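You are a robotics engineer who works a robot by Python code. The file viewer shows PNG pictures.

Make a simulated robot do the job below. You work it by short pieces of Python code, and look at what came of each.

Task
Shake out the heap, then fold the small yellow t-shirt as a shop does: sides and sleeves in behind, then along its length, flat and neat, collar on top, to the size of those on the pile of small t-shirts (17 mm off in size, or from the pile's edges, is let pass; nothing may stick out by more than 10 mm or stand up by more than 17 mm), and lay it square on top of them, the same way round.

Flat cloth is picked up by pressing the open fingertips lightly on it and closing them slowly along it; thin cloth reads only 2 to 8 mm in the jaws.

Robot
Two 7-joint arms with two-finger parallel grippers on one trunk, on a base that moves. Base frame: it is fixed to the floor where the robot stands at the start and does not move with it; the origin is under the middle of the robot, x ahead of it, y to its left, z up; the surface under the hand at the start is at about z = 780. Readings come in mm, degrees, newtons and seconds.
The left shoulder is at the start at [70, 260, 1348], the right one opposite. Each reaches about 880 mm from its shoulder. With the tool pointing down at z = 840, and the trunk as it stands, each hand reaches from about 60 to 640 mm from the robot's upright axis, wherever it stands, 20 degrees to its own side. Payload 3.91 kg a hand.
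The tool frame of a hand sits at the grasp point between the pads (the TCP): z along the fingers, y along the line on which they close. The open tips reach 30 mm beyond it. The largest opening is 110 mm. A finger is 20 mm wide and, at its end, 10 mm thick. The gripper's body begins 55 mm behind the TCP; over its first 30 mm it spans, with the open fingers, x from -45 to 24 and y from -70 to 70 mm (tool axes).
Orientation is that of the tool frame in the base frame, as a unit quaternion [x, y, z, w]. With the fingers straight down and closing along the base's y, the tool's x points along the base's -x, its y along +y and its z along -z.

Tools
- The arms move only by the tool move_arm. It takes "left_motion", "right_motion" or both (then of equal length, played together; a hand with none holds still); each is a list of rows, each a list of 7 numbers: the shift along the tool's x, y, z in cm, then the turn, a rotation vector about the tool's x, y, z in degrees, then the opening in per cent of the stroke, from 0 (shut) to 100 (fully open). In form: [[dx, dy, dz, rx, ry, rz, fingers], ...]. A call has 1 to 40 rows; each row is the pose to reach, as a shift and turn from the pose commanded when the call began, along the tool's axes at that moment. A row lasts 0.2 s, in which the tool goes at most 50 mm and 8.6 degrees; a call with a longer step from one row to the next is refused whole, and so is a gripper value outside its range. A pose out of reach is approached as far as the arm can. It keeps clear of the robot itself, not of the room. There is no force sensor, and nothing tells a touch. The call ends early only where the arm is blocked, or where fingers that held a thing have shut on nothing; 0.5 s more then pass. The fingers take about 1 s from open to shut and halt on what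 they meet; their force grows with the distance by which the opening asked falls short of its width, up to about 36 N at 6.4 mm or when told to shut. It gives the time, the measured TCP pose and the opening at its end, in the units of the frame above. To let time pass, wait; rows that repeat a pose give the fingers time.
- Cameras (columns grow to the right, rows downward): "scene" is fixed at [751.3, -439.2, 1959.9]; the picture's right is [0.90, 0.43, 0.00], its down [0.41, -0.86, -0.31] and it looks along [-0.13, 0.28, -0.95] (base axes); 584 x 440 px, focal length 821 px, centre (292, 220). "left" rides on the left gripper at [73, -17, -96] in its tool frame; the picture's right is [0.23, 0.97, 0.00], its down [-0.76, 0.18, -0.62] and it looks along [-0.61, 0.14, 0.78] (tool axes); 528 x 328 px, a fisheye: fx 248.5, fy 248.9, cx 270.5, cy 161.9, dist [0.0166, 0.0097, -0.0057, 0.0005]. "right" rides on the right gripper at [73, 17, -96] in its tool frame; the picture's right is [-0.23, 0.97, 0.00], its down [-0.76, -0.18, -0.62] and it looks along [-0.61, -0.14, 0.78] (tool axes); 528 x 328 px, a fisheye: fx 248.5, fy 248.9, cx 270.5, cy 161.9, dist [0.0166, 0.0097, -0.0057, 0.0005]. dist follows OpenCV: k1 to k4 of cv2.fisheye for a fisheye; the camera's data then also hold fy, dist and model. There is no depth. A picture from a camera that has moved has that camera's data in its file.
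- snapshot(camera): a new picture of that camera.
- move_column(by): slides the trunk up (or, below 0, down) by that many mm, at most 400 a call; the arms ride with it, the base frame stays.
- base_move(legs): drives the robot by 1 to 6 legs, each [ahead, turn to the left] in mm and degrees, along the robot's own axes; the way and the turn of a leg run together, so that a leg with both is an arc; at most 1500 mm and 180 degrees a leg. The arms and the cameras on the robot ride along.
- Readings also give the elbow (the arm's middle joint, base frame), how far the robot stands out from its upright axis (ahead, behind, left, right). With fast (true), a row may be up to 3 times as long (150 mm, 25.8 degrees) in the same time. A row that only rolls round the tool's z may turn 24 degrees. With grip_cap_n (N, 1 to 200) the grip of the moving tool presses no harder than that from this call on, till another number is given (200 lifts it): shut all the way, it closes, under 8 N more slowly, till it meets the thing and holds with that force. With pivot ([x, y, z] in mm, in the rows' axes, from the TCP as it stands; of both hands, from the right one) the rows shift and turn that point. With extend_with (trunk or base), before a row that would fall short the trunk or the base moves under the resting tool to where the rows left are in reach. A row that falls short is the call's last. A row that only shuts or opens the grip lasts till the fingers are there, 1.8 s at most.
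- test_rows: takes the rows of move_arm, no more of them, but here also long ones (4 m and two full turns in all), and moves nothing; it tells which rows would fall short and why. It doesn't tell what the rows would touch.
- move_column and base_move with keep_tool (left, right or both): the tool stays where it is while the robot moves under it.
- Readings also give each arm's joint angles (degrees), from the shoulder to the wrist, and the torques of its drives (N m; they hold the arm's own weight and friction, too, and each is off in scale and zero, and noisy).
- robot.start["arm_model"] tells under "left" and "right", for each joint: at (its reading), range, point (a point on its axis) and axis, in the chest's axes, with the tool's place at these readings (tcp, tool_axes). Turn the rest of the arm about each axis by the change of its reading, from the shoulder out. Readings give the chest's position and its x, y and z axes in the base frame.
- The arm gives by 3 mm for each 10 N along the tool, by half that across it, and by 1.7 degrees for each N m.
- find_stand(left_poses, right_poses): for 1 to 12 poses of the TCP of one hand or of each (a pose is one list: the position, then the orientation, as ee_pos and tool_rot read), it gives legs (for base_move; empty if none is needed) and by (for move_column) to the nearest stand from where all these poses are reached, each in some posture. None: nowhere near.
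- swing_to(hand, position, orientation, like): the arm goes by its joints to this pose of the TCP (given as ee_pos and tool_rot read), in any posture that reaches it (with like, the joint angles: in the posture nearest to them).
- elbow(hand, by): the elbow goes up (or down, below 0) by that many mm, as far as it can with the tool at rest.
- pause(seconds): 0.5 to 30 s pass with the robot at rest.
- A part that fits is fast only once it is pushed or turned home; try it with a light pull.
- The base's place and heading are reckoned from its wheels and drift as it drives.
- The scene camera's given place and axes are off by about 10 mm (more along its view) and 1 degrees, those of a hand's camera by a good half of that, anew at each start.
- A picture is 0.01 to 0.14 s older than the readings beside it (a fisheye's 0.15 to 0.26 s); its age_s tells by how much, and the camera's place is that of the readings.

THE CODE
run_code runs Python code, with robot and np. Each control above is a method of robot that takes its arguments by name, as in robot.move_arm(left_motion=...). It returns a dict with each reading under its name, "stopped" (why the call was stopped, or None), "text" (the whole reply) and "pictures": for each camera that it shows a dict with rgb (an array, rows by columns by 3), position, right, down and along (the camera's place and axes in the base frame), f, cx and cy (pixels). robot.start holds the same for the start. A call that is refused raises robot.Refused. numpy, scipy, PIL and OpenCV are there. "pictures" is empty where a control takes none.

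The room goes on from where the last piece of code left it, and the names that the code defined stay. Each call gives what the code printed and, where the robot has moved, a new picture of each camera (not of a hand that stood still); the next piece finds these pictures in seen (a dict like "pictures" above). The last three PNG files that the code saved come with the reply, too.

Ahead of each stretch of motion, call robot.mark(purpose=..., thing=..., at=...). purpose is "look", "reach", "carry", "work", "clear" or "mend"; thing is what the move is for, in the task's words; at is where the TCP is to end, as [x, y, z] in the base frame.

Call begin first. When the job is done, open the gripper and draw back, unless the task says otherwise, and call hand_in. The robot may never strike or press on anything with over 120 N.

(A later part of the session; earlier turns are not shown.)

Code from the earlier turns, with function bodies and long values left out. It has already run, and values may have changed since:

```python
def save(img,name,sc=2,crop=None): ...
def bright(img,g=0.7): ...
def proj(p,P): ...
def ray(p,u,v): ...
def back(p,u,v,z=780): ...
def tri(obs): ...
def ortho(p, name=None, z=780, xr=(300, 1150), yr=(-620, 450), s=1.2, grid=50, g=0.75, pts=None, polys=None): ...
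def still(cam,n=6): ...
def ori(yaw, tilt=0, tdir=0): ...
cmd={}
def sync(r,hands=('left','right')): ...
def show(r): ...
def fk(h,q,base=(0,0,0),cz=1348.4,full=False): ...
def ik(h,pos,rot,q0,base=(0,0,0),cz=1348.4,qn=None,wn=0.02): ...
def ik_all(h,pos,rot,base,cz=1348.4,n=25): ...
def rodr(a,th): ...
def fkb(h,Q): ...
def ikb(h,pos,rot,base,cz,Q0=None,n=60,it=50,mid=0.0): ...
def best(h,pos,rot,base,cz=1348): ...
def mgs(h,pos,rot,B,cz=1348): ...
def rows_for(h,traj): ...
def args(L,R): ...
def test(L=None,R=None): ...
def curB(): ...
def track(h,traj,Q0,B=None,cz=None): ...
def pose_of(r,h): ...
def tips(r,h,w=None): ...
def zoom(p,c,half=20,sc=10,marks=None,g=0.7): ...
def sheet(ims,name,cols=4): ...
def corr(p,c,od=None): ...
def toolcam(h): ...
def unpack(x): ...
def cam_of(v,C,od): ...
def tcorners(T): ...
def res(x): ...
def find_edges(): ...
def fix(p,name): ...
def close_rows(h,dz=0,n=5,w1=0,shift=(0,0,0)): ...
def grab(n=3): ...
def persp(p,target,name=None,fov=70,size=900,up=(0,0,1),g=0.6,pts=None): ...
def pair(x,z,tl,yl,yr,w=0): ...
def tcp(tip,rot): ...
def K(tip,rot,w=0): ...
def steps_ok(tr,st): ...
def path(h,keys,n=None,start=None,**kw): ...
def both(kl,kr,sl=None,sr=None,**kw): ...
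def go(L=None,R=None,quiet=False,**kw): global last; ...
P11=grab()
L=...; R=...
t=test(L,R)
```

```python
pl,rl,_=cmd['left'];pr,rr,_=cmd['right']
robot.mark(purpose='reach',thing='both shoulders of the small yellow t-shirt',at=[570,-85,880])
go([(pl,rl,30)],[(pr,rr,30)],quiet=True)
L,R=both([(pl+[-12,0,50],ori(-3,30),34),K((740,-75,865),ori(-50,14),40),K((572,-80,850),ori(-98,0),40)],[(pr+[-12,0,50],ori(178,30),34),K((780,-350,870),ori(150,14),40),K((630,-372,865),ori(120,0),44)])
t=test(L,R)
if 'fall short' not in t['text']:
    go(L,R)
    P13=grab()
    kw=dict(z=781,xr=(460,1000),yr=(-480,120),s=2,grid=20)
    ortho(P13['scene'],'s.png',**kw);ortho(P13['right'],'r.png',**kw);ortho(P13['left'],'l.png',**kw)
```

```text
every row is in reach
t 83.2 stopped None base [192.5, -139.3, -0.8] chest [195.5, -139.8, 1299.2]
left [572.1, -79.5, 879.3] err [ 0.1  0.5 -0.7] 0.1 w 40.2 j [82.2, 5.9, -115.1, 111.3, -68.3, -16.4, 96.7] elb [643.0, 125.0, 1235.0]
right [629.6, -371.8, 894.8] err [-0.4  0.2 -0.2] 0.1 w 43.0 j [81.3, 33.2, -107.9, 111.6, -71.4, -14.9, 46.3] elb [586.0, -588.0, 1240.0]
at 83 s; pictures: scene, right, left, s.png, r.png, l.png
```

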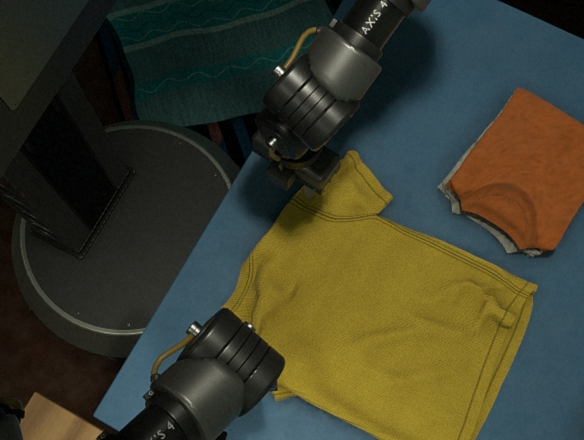

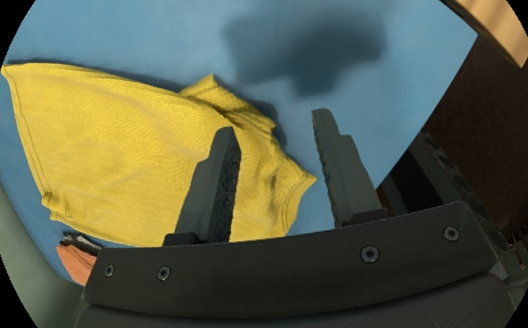

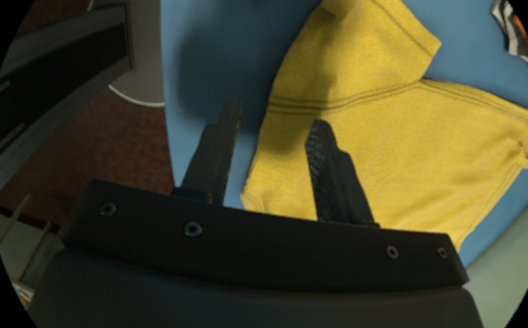

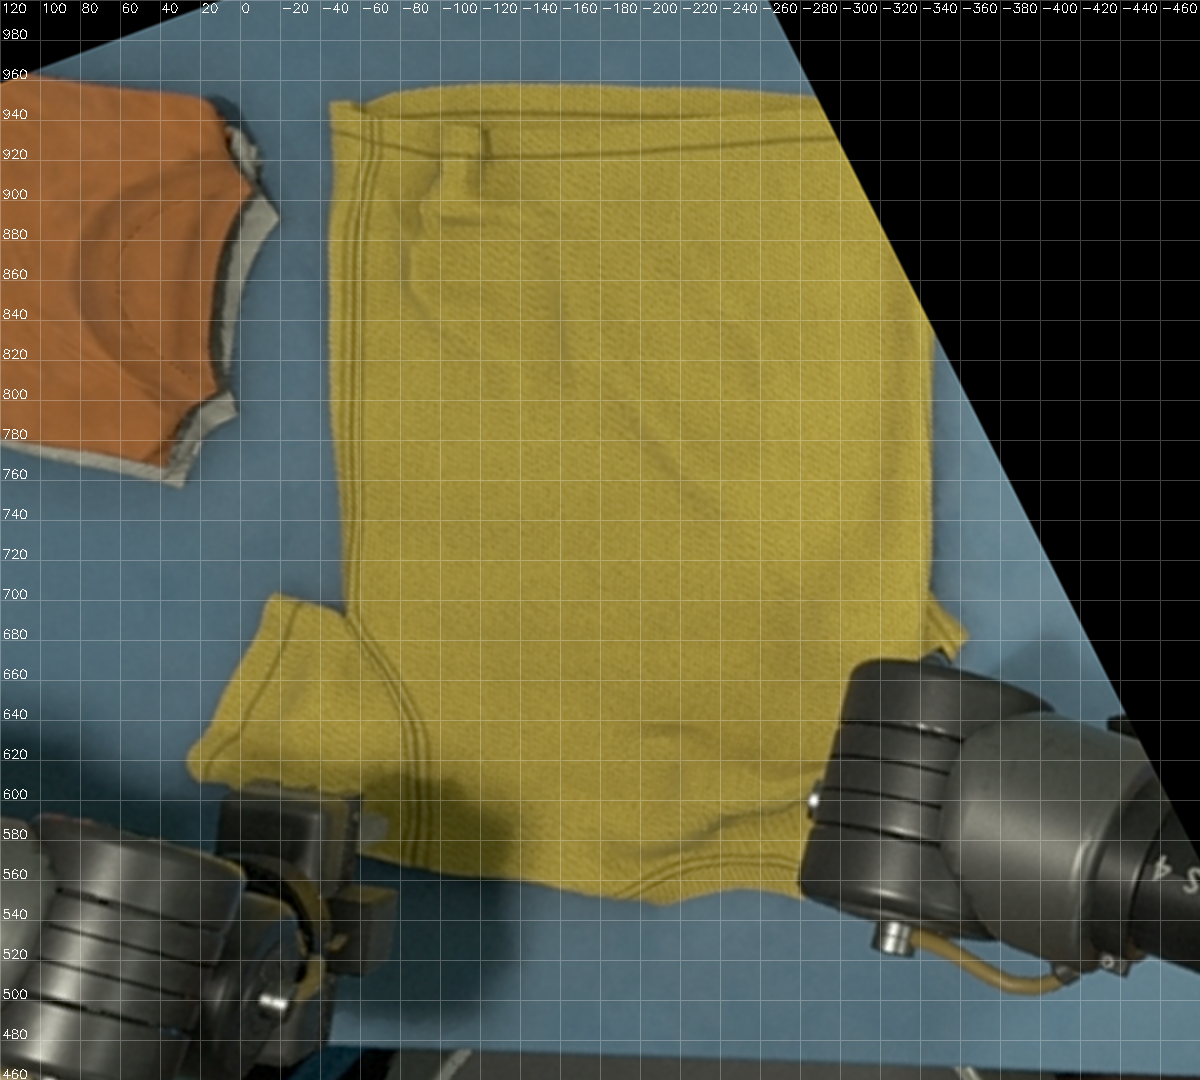

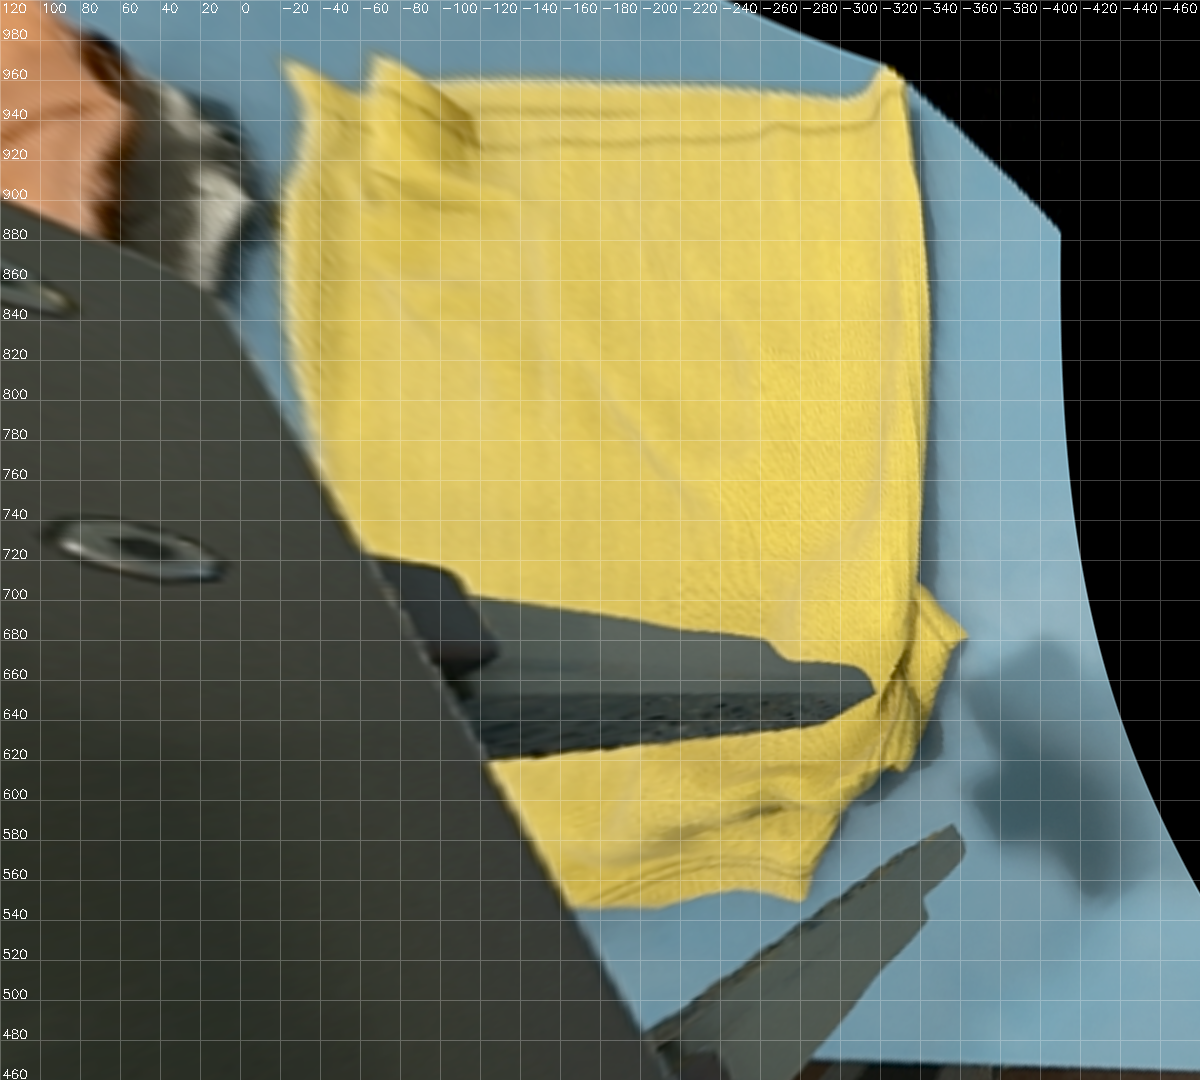

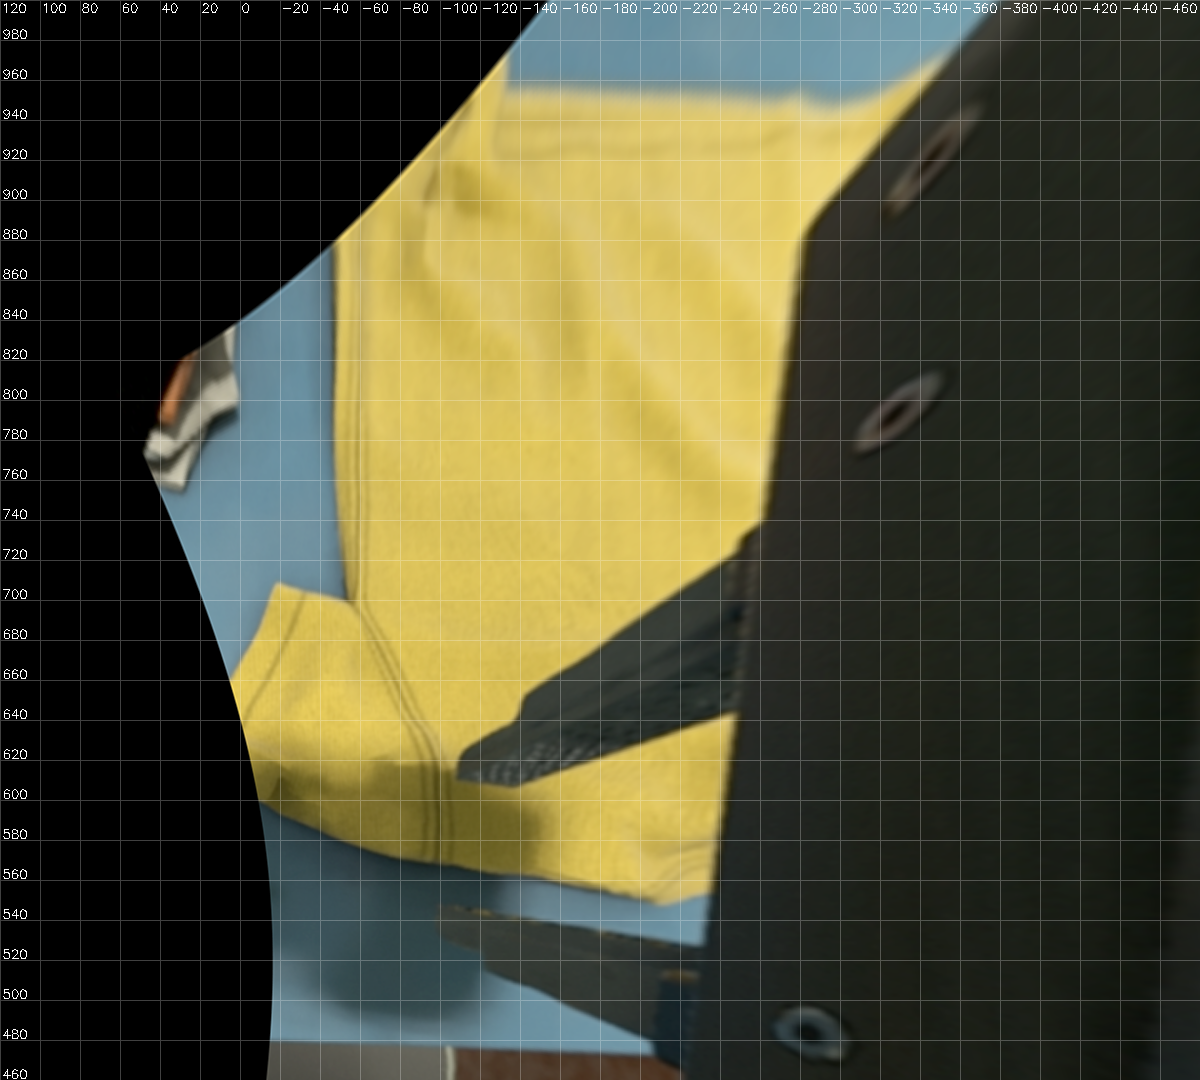

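```python
L,R=both([K((573,-88,810),ori(-100),36),K((573,-88,779),ori(-100),36)],[K((622,-335,825),ori(132),36),K((621,-331,780),ori(135),36)],v=25)
t=test(L,R)
if 'fall short' not in t['text']:
    go(L,R)
    go(close_rows('left',0),close_rows('right',0))
    L,R=both([K((575,-86,810),ori(-100,4)),K((562,-76,848),ori(-98,22))],[K((614,-330,812),ori(128,4)),K((562,-324,848),ori(98,22))],v=20)
    t=test(L,R)
    robot.mark(purpose='work',thing='square the shoulders of the small yellow t-shirt',at=L[-1][0].tolist())
    if 'fall short' not in t['text']: go(L,R)
```

```text
every row is in reach
t 85.0 stopped None base [192.5, -139.3, -0.8] chest [193.4, -139.6, 1299.6]
left [572.8, -87.7, 812.0] err [-0.2  0.3  3. ] 0.5 w 37.2 j [74.3, 4.2, -118.6, 100.5, -63.3, -21.1, 86.4] elb [630.0, 115.0, 1183.0]
right [621.2, -330.5, 815.6] err [0.2 0.5 5.6] 0.8 w 35.9 j [72.2, 25.7, -110.8, 101.5, -64.2, -21.8, 28.1] elb [593.0, -543.0, 1181.0]
t 91.5 stopped None base [192.5, -139.3, -0.8] chest [193.9, -139.0, 1299.3]
left [573.4, -87.8, 812.2] err [0.4 0.2 3.2] 0.6 w 3.6 j [74.3, 4.1, -118.5, 100.5, -63.5, -21.0, 86.4] elb [630.0, 114.0, 1183.0]
right [622.8, -328.1, 815.5] err [1.8 2.9 5.5] 0.8 w 4.6 j [72.2, 25.4, -110.7, 101.2, -64.2, -21.6, 28.0] elb [593.0, -542.0, 1181.0]
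every row is in reach
t 93.8 stopped None base [192.5, -139.3, -0.8] chest [195.4, -139.9, 1298.3]
left [551.1, -76.0, 876.0] err [0.3 0.  0.2] 0.3 w 2.4 j [84.1, -10.0, -130.0, 123.3, -77.0, -41.4, 130.9] elb [632.0, 25.0, 1241.0]
right [550.9, -323.6, 875.6] err [ 0.1  0.4 -0.2] 0.4 w 3.1 j [81.5, 10.8, -131.2, 132.9, -77.3, -53.2, 118.2] elb [630.0, -454.0, 1223.0]
at 94 s; pictures: scene, right, left
```

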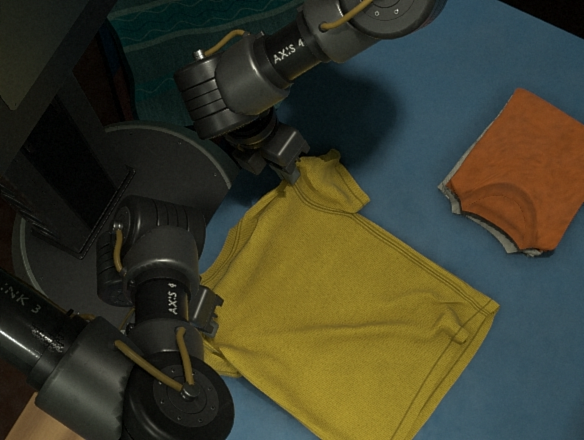

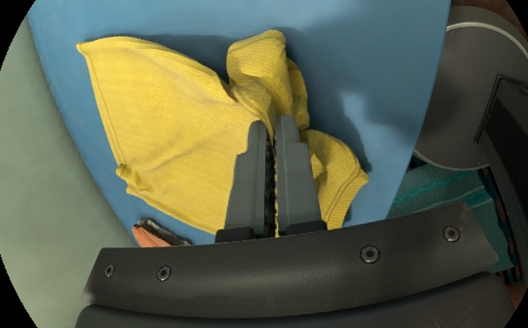

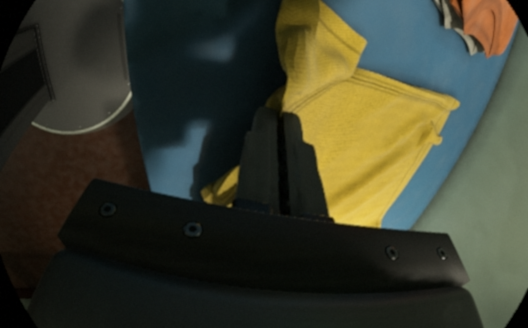

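```python
P14=grab()
kw=dict(z=781,xr=(460,1000),yr=(-480,120),s=2,grid=20)
ortho(P14['scene'],'s.png',**kw);ortho(P14['right'],'r.png',**kw);save(bright(P14['scene']['rgb'],0.55),'z.png',5,(170,130,390,390))
```

```text
at 94 s; pictures: s.png, r.png, z.png
```

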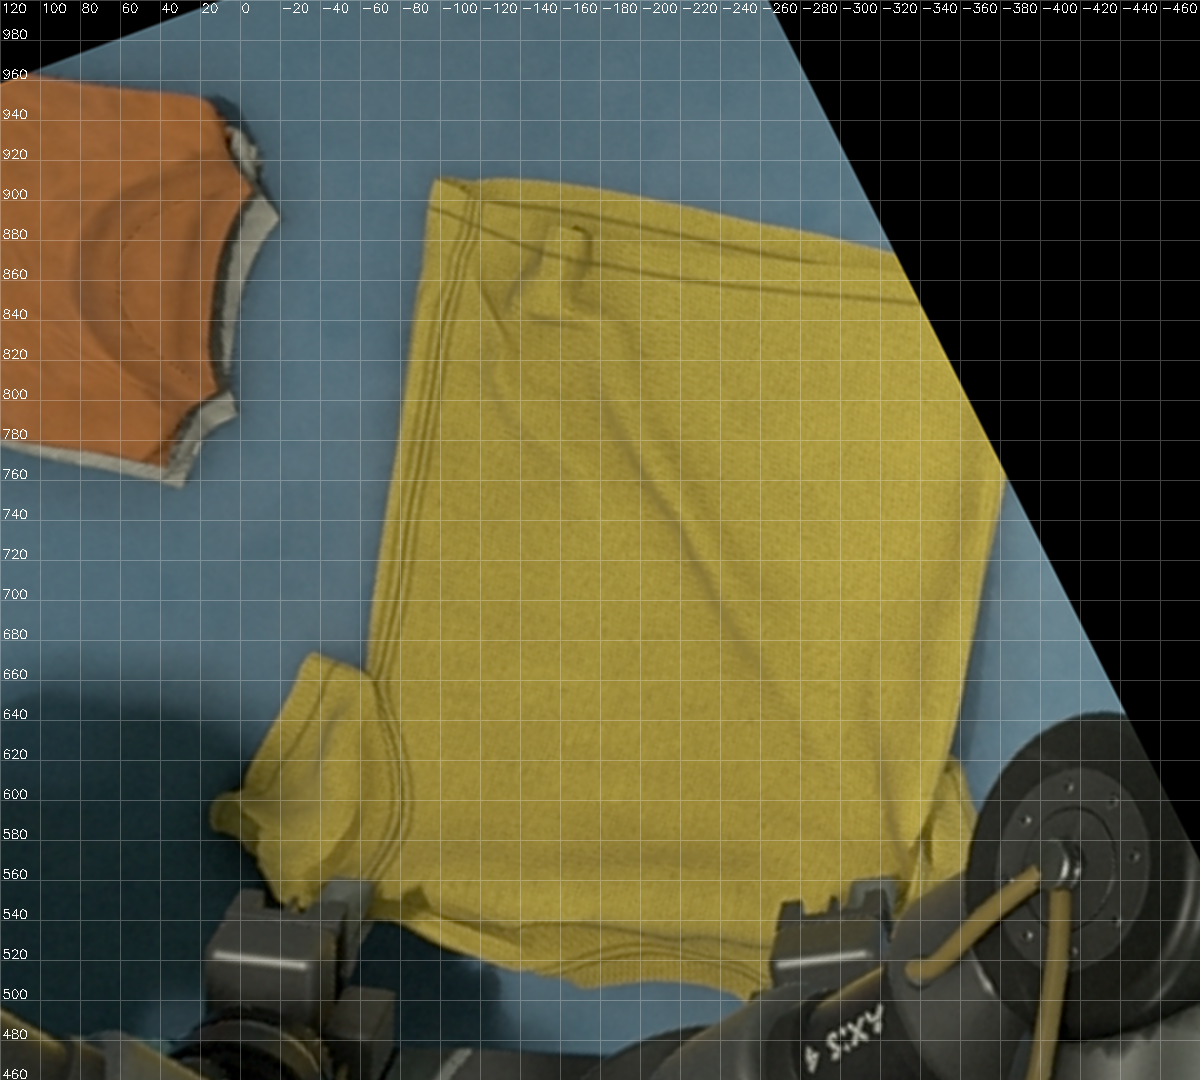

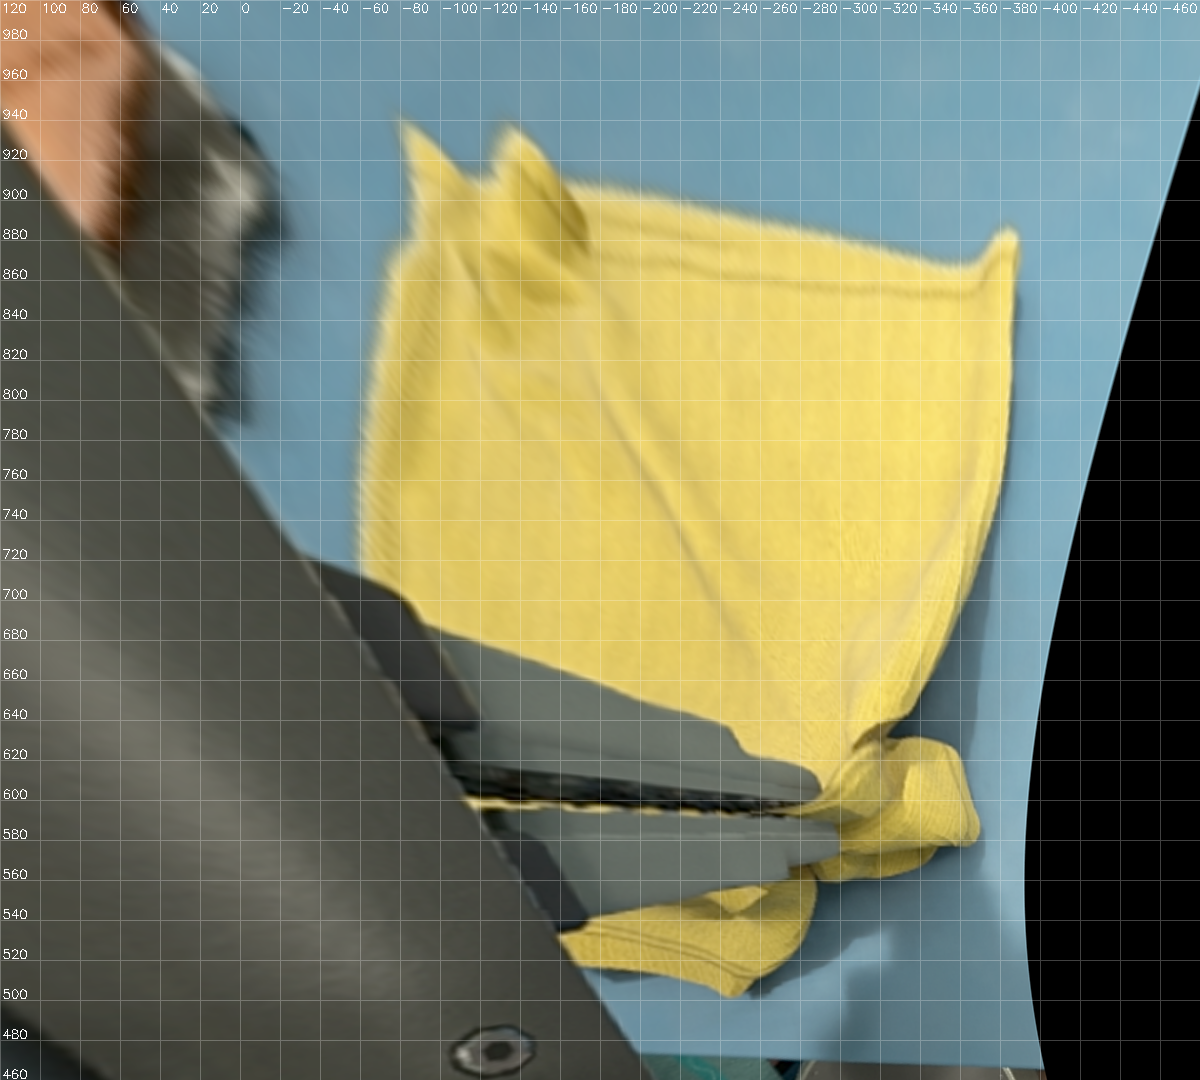

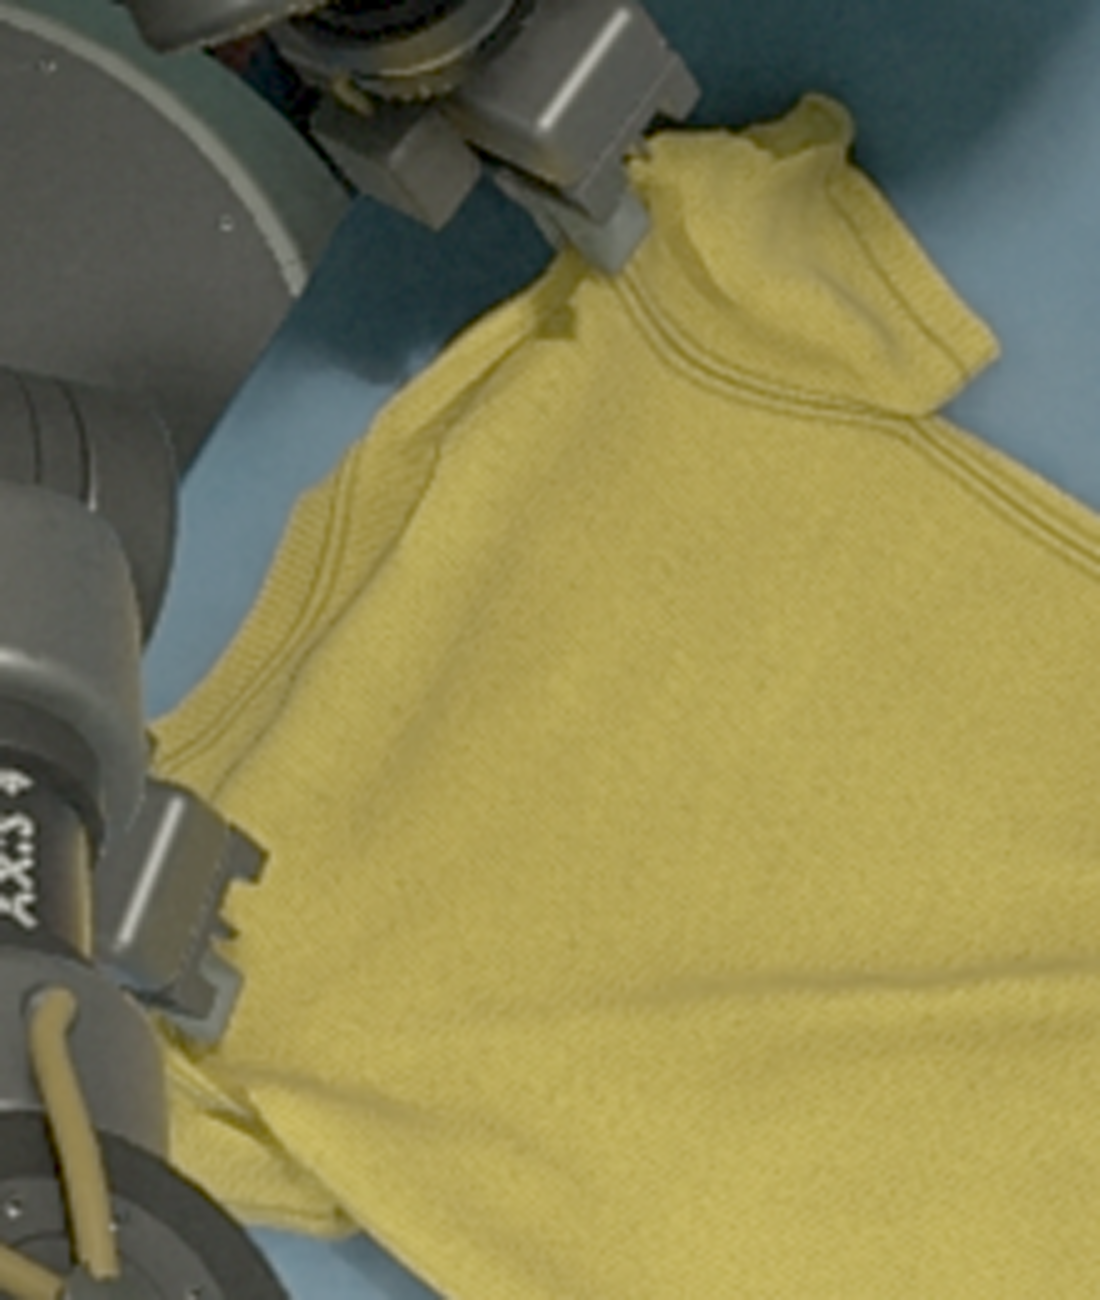

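```python
P14=grab(6)
save(bright(P14['left']['rgb'],0.45)[::-1,::-1],'l.png',6,(180,100,350,328))
save(bright(P14['right']['rgb'],0.8)[::-1,::-1],'r.png',5,(130,80,330,310))
```

```text
at 94 s; pictures: l.png, r.png
```

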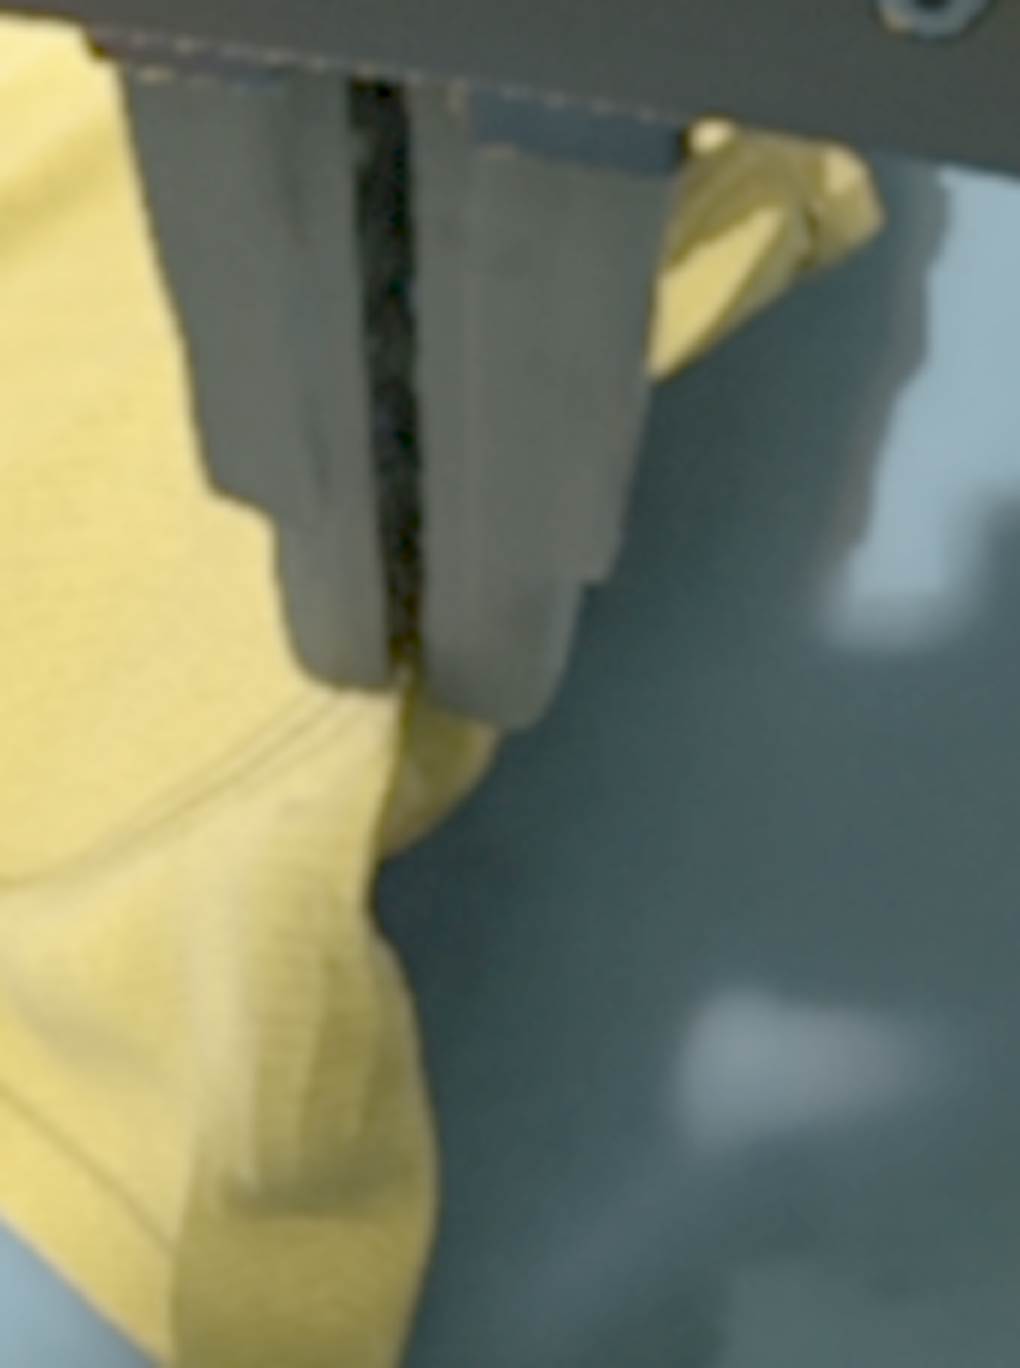

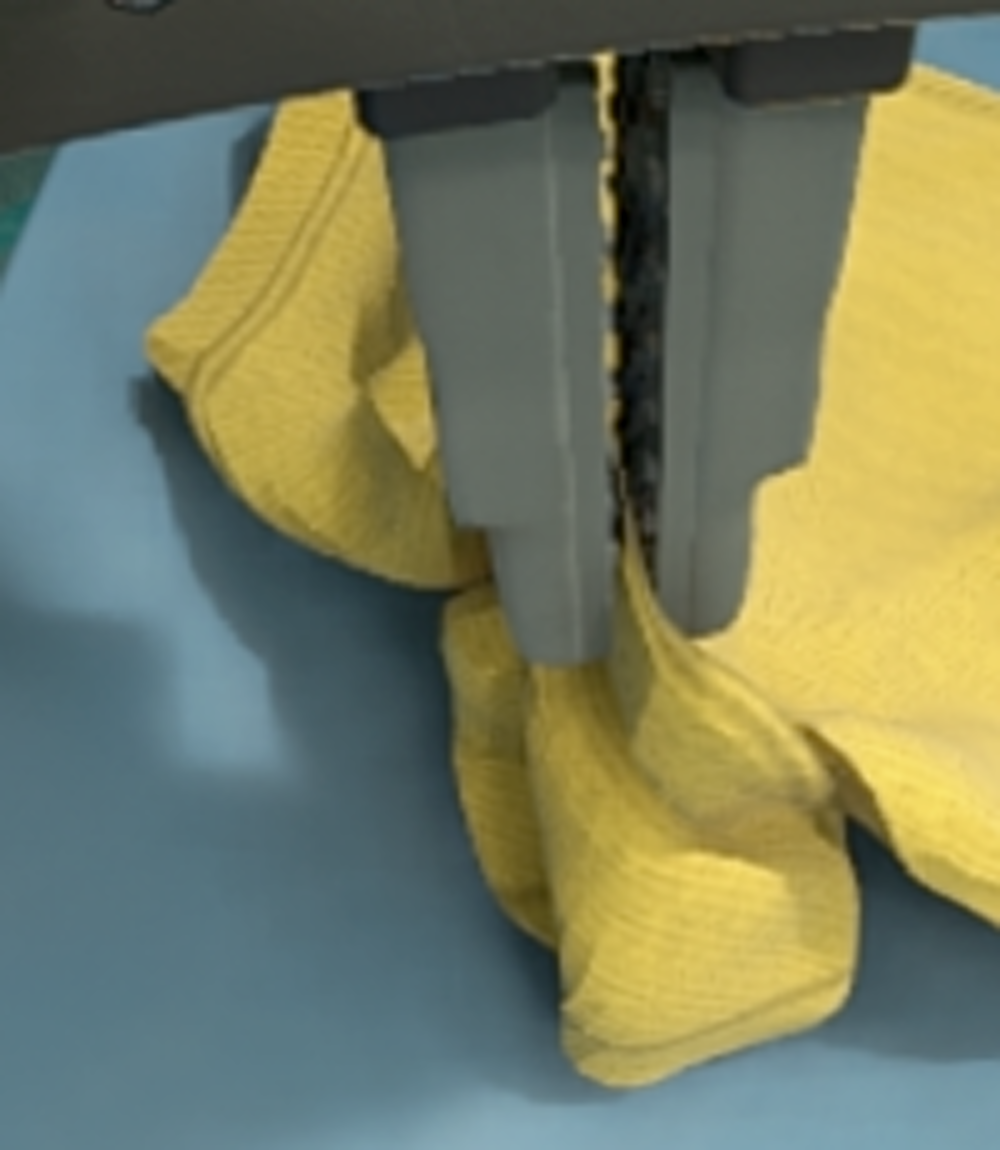

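```python
L,R=both([K((545,-70,868),ori(-88,14)),K((524,-65,858),ori(-82,10)),K((532,-65,812),ori(-84,10)),K((538,-65,787),ori(-86,10))],
         [K((562,-317,868),ori(98,14)),K((560,-310,858),ori(100,10)),K((566,-309,815),ori(100,10)),K((570,-309,792),ori(100,10))],v=18)
t=test(L,R)
if 'fall short' not in t['text']:
    go(L,R)
    pl,rl,_=cmd['left'];pr,rr,_=cmd['right']
    go([(pl,rl,30)],[(pr,rr,34)],quiet=True)
    robot.mark(purpose='reach',thing='right sleeve and left hem corner of the small yellow t-shirt',at=[590,-370,880])
    L,R=both([(pl+[-3,0,45],ori(-84,6),34),K((680,-40,870),ori(-50,8),36),K((835,-50,850),ori(-5,15),36)],[(pr+[-3,0,48],ori(102,5),38),K((590,-375,858),ori(125,0),44)])
    t=test(L,R)
    if 'fall short' not in t['text']:
        go(L,R)
        P15=grab()
        kw=dict(z=781,xr=(460,1000),yr=(-480,120),s=2,grid=20)
        ortho(P15['scene'],'s.png',**kw);ortho(P15['right'],'r.png',z=783,xr=(460,760),yr=(-440,-100),s=3.2,grid=20);ortho(P15['left'],'l.png',**kw)
```

```text
every row is in reach
t 96.2 stopped None base [192.5, -139.3, -0.8] chest [194.4, -139.5, 1299.2]
left [532.5, -64.3, 816.3] err [-0.3  0.7 -0.2] 0.2 w 2.4 j [76.1, 0.4, -128.0, 114.4, -64.2, -37.0, 118.3] elb [631.0, 92.0, 1190.0]
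right [564.0, -308.5, 822.8] err [-0.8  0.5  1.3] 0.2 w 3.1 j [77.0, 18.3, -125.8, 117.5, -59.3, -38.7, 84.7] elb [614.0, -500.0, 1199.0]
every row is in reach
t 104.8 stopped None base [192.5, -139.3, -0.8] chest [195.3, -140.1, 1298.2]
left [827.0, -50.2, 879.0] err [-0.2 -0.2  0. ] 0.3 w 34.4 j [81.6, 6.6, -111.3, 65.9, -59.4, -12.2, 146.4] elb [642.0, 129.0, 1232.0]
right [590.3, -374.9, 887.5] err [ 0.3  0.1 -0.5] 0.3 w 43.0 j [88.7, 30.5, -124.0, 119.7, -59.7, -17.5, 49.0] elb [598.0, -576.0, 1273.0]
at 105 s; pictures: scene, right, left, s.png, r.png, l.png
```

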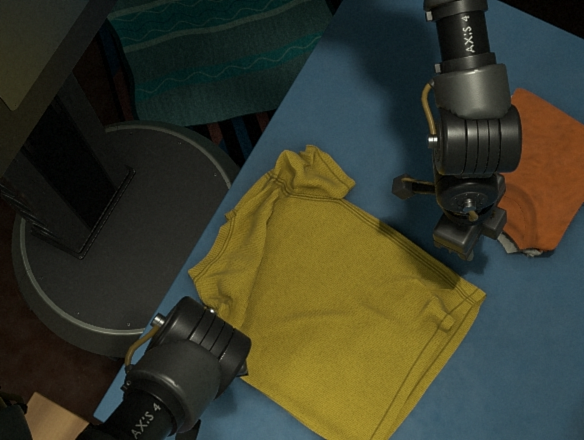

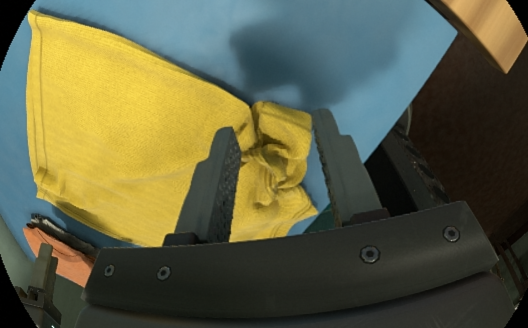

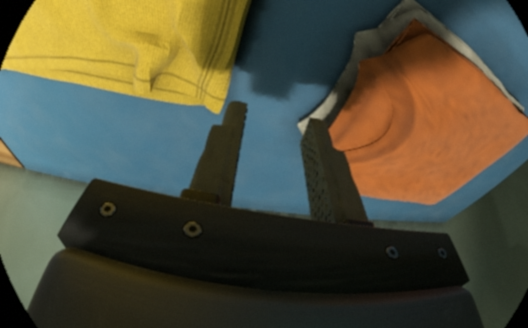

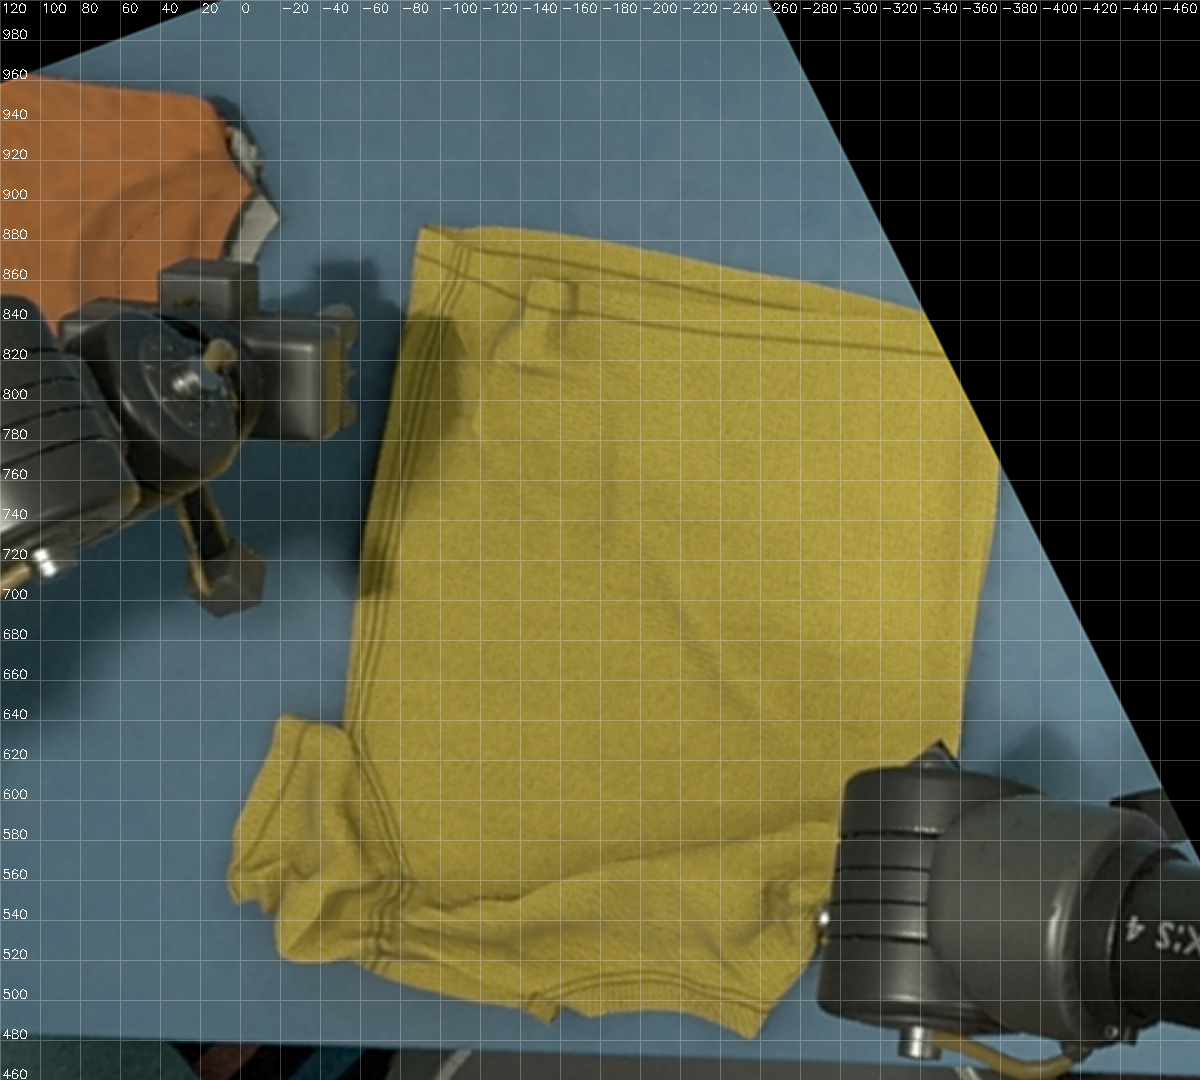

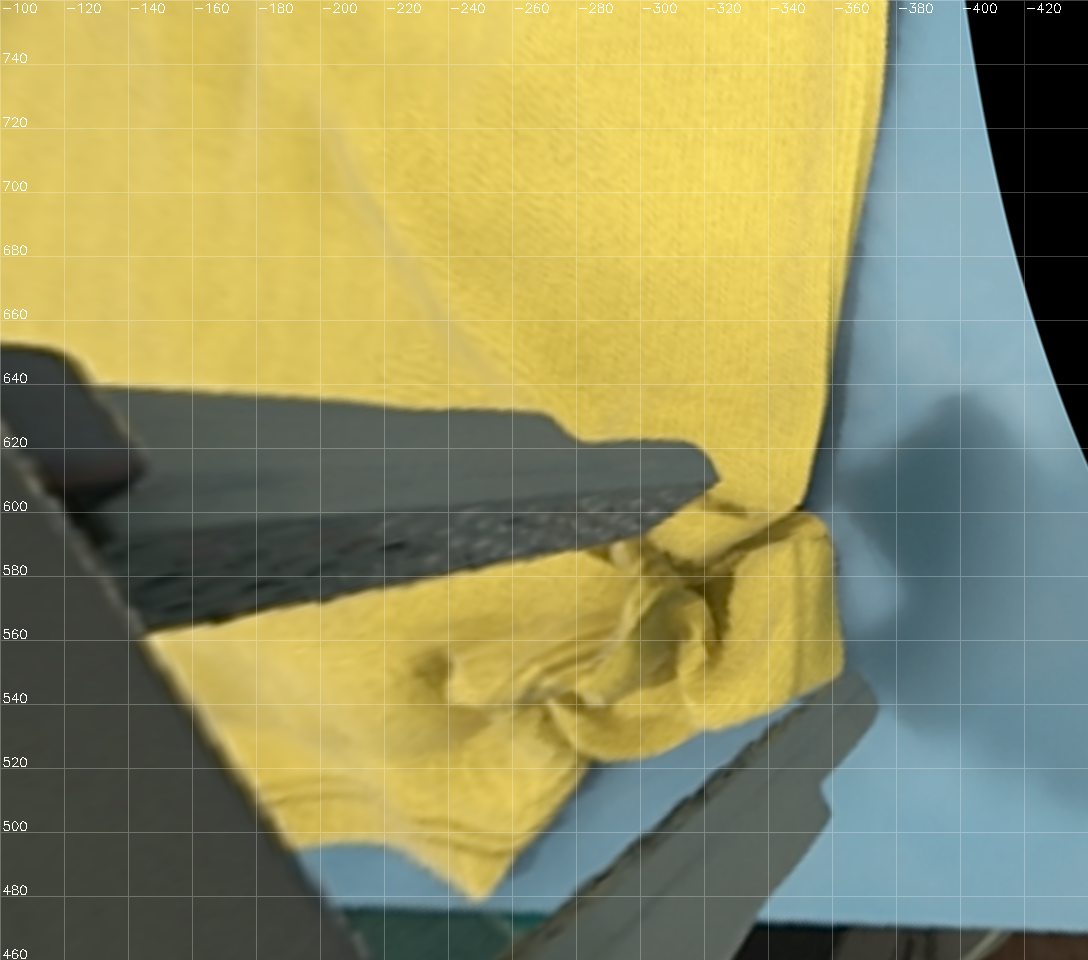

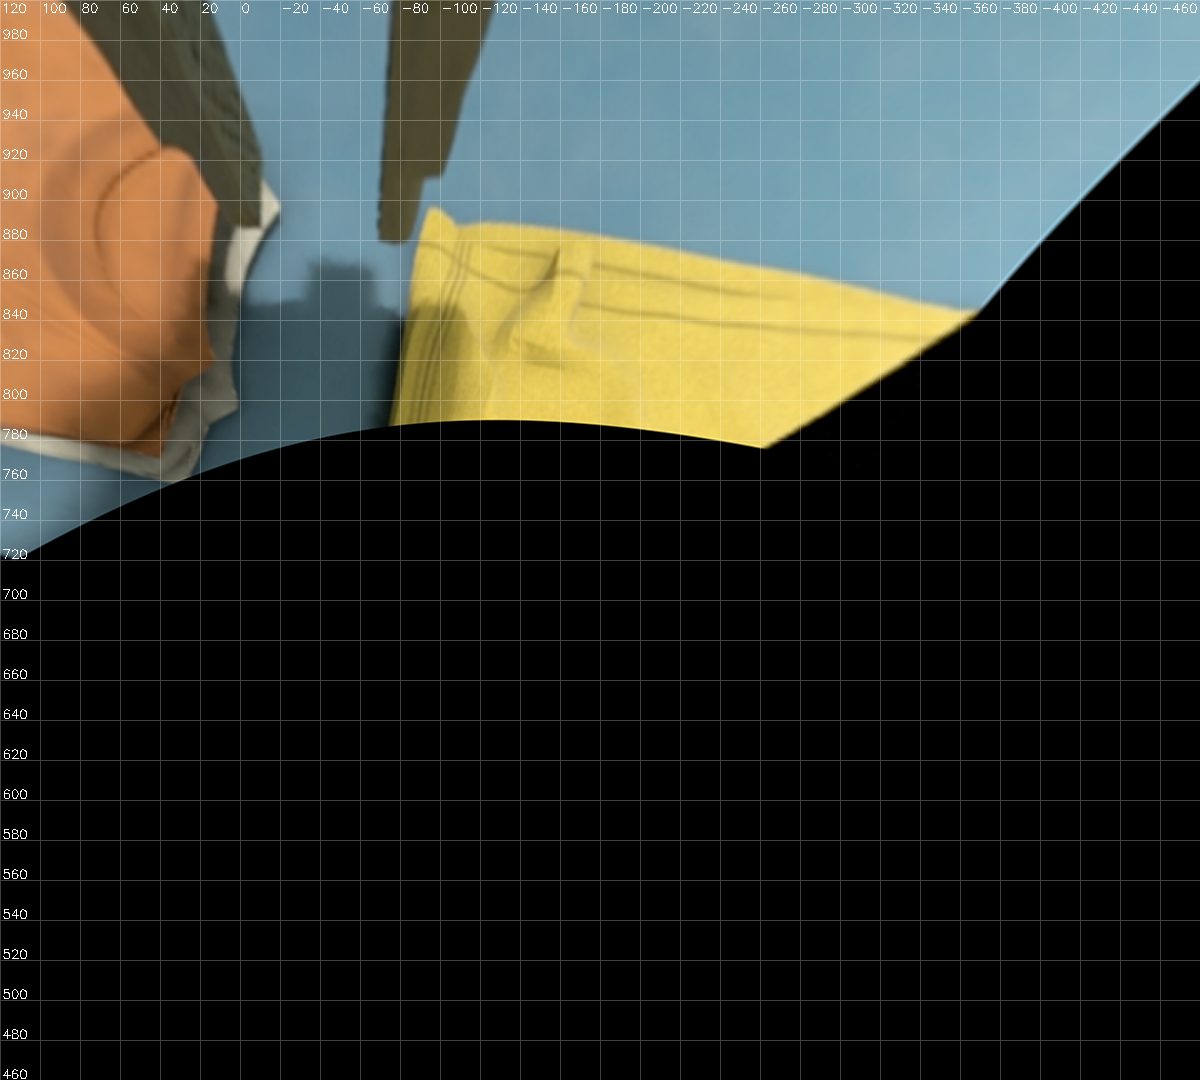

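```python
o=ori(-8,15)
L=path('left',[K((852,-112,815),o,0),K((853,-121,783),o,0)],v=25)
st=L[-1]
L+=path('left',[K((866,-88,783),o,0)],v=9,start=st)
L+=path('left',[K((864,-80,805),o,10),K((800,-40,860),ori(-8,10),30)],v=35,start=L[-1])
t=test(L)
robot.mark(purpose='work',thing='smooth the hem of the small yellow t-shirt',at=tcp((866,-88,783),o).tolist())
if 'fall short' not in t['text']:
    go(L)
    P16=grab()
    kw=dict(z=781,xr=(460,1000),yr=(-480,120),s=2,grid=20)
    ortho(P16['scene'],'s.png',**kw);ortho(P16['right'],'r.png',**kw)
```

```text
every row is in reach
t 108.7 stopped None base [192.5, -139.3, -0.8] chest [195.3, -139.8, 1297.4]
left [795.1, -38.8, 889.4] err [ 0.3  1.2 -0.1] 0.4 w 30.0 j [83.6, 9.6, -110.9, 73.7, -63.0, -9.6, 147.7] elb [643.0, 149.0, 1244.0]
right [590.1, -374.4, 887.5] err [ 0.1  0.6 -0.5] 0.3 w 43.0 j [88.8, 30.5, -124.0, 119.9, -59.8, -17.5, 49.2] elb [598.0, -575.0, 1273.0]
at 109 s; pictures: scene, left, s.png, r.png
```

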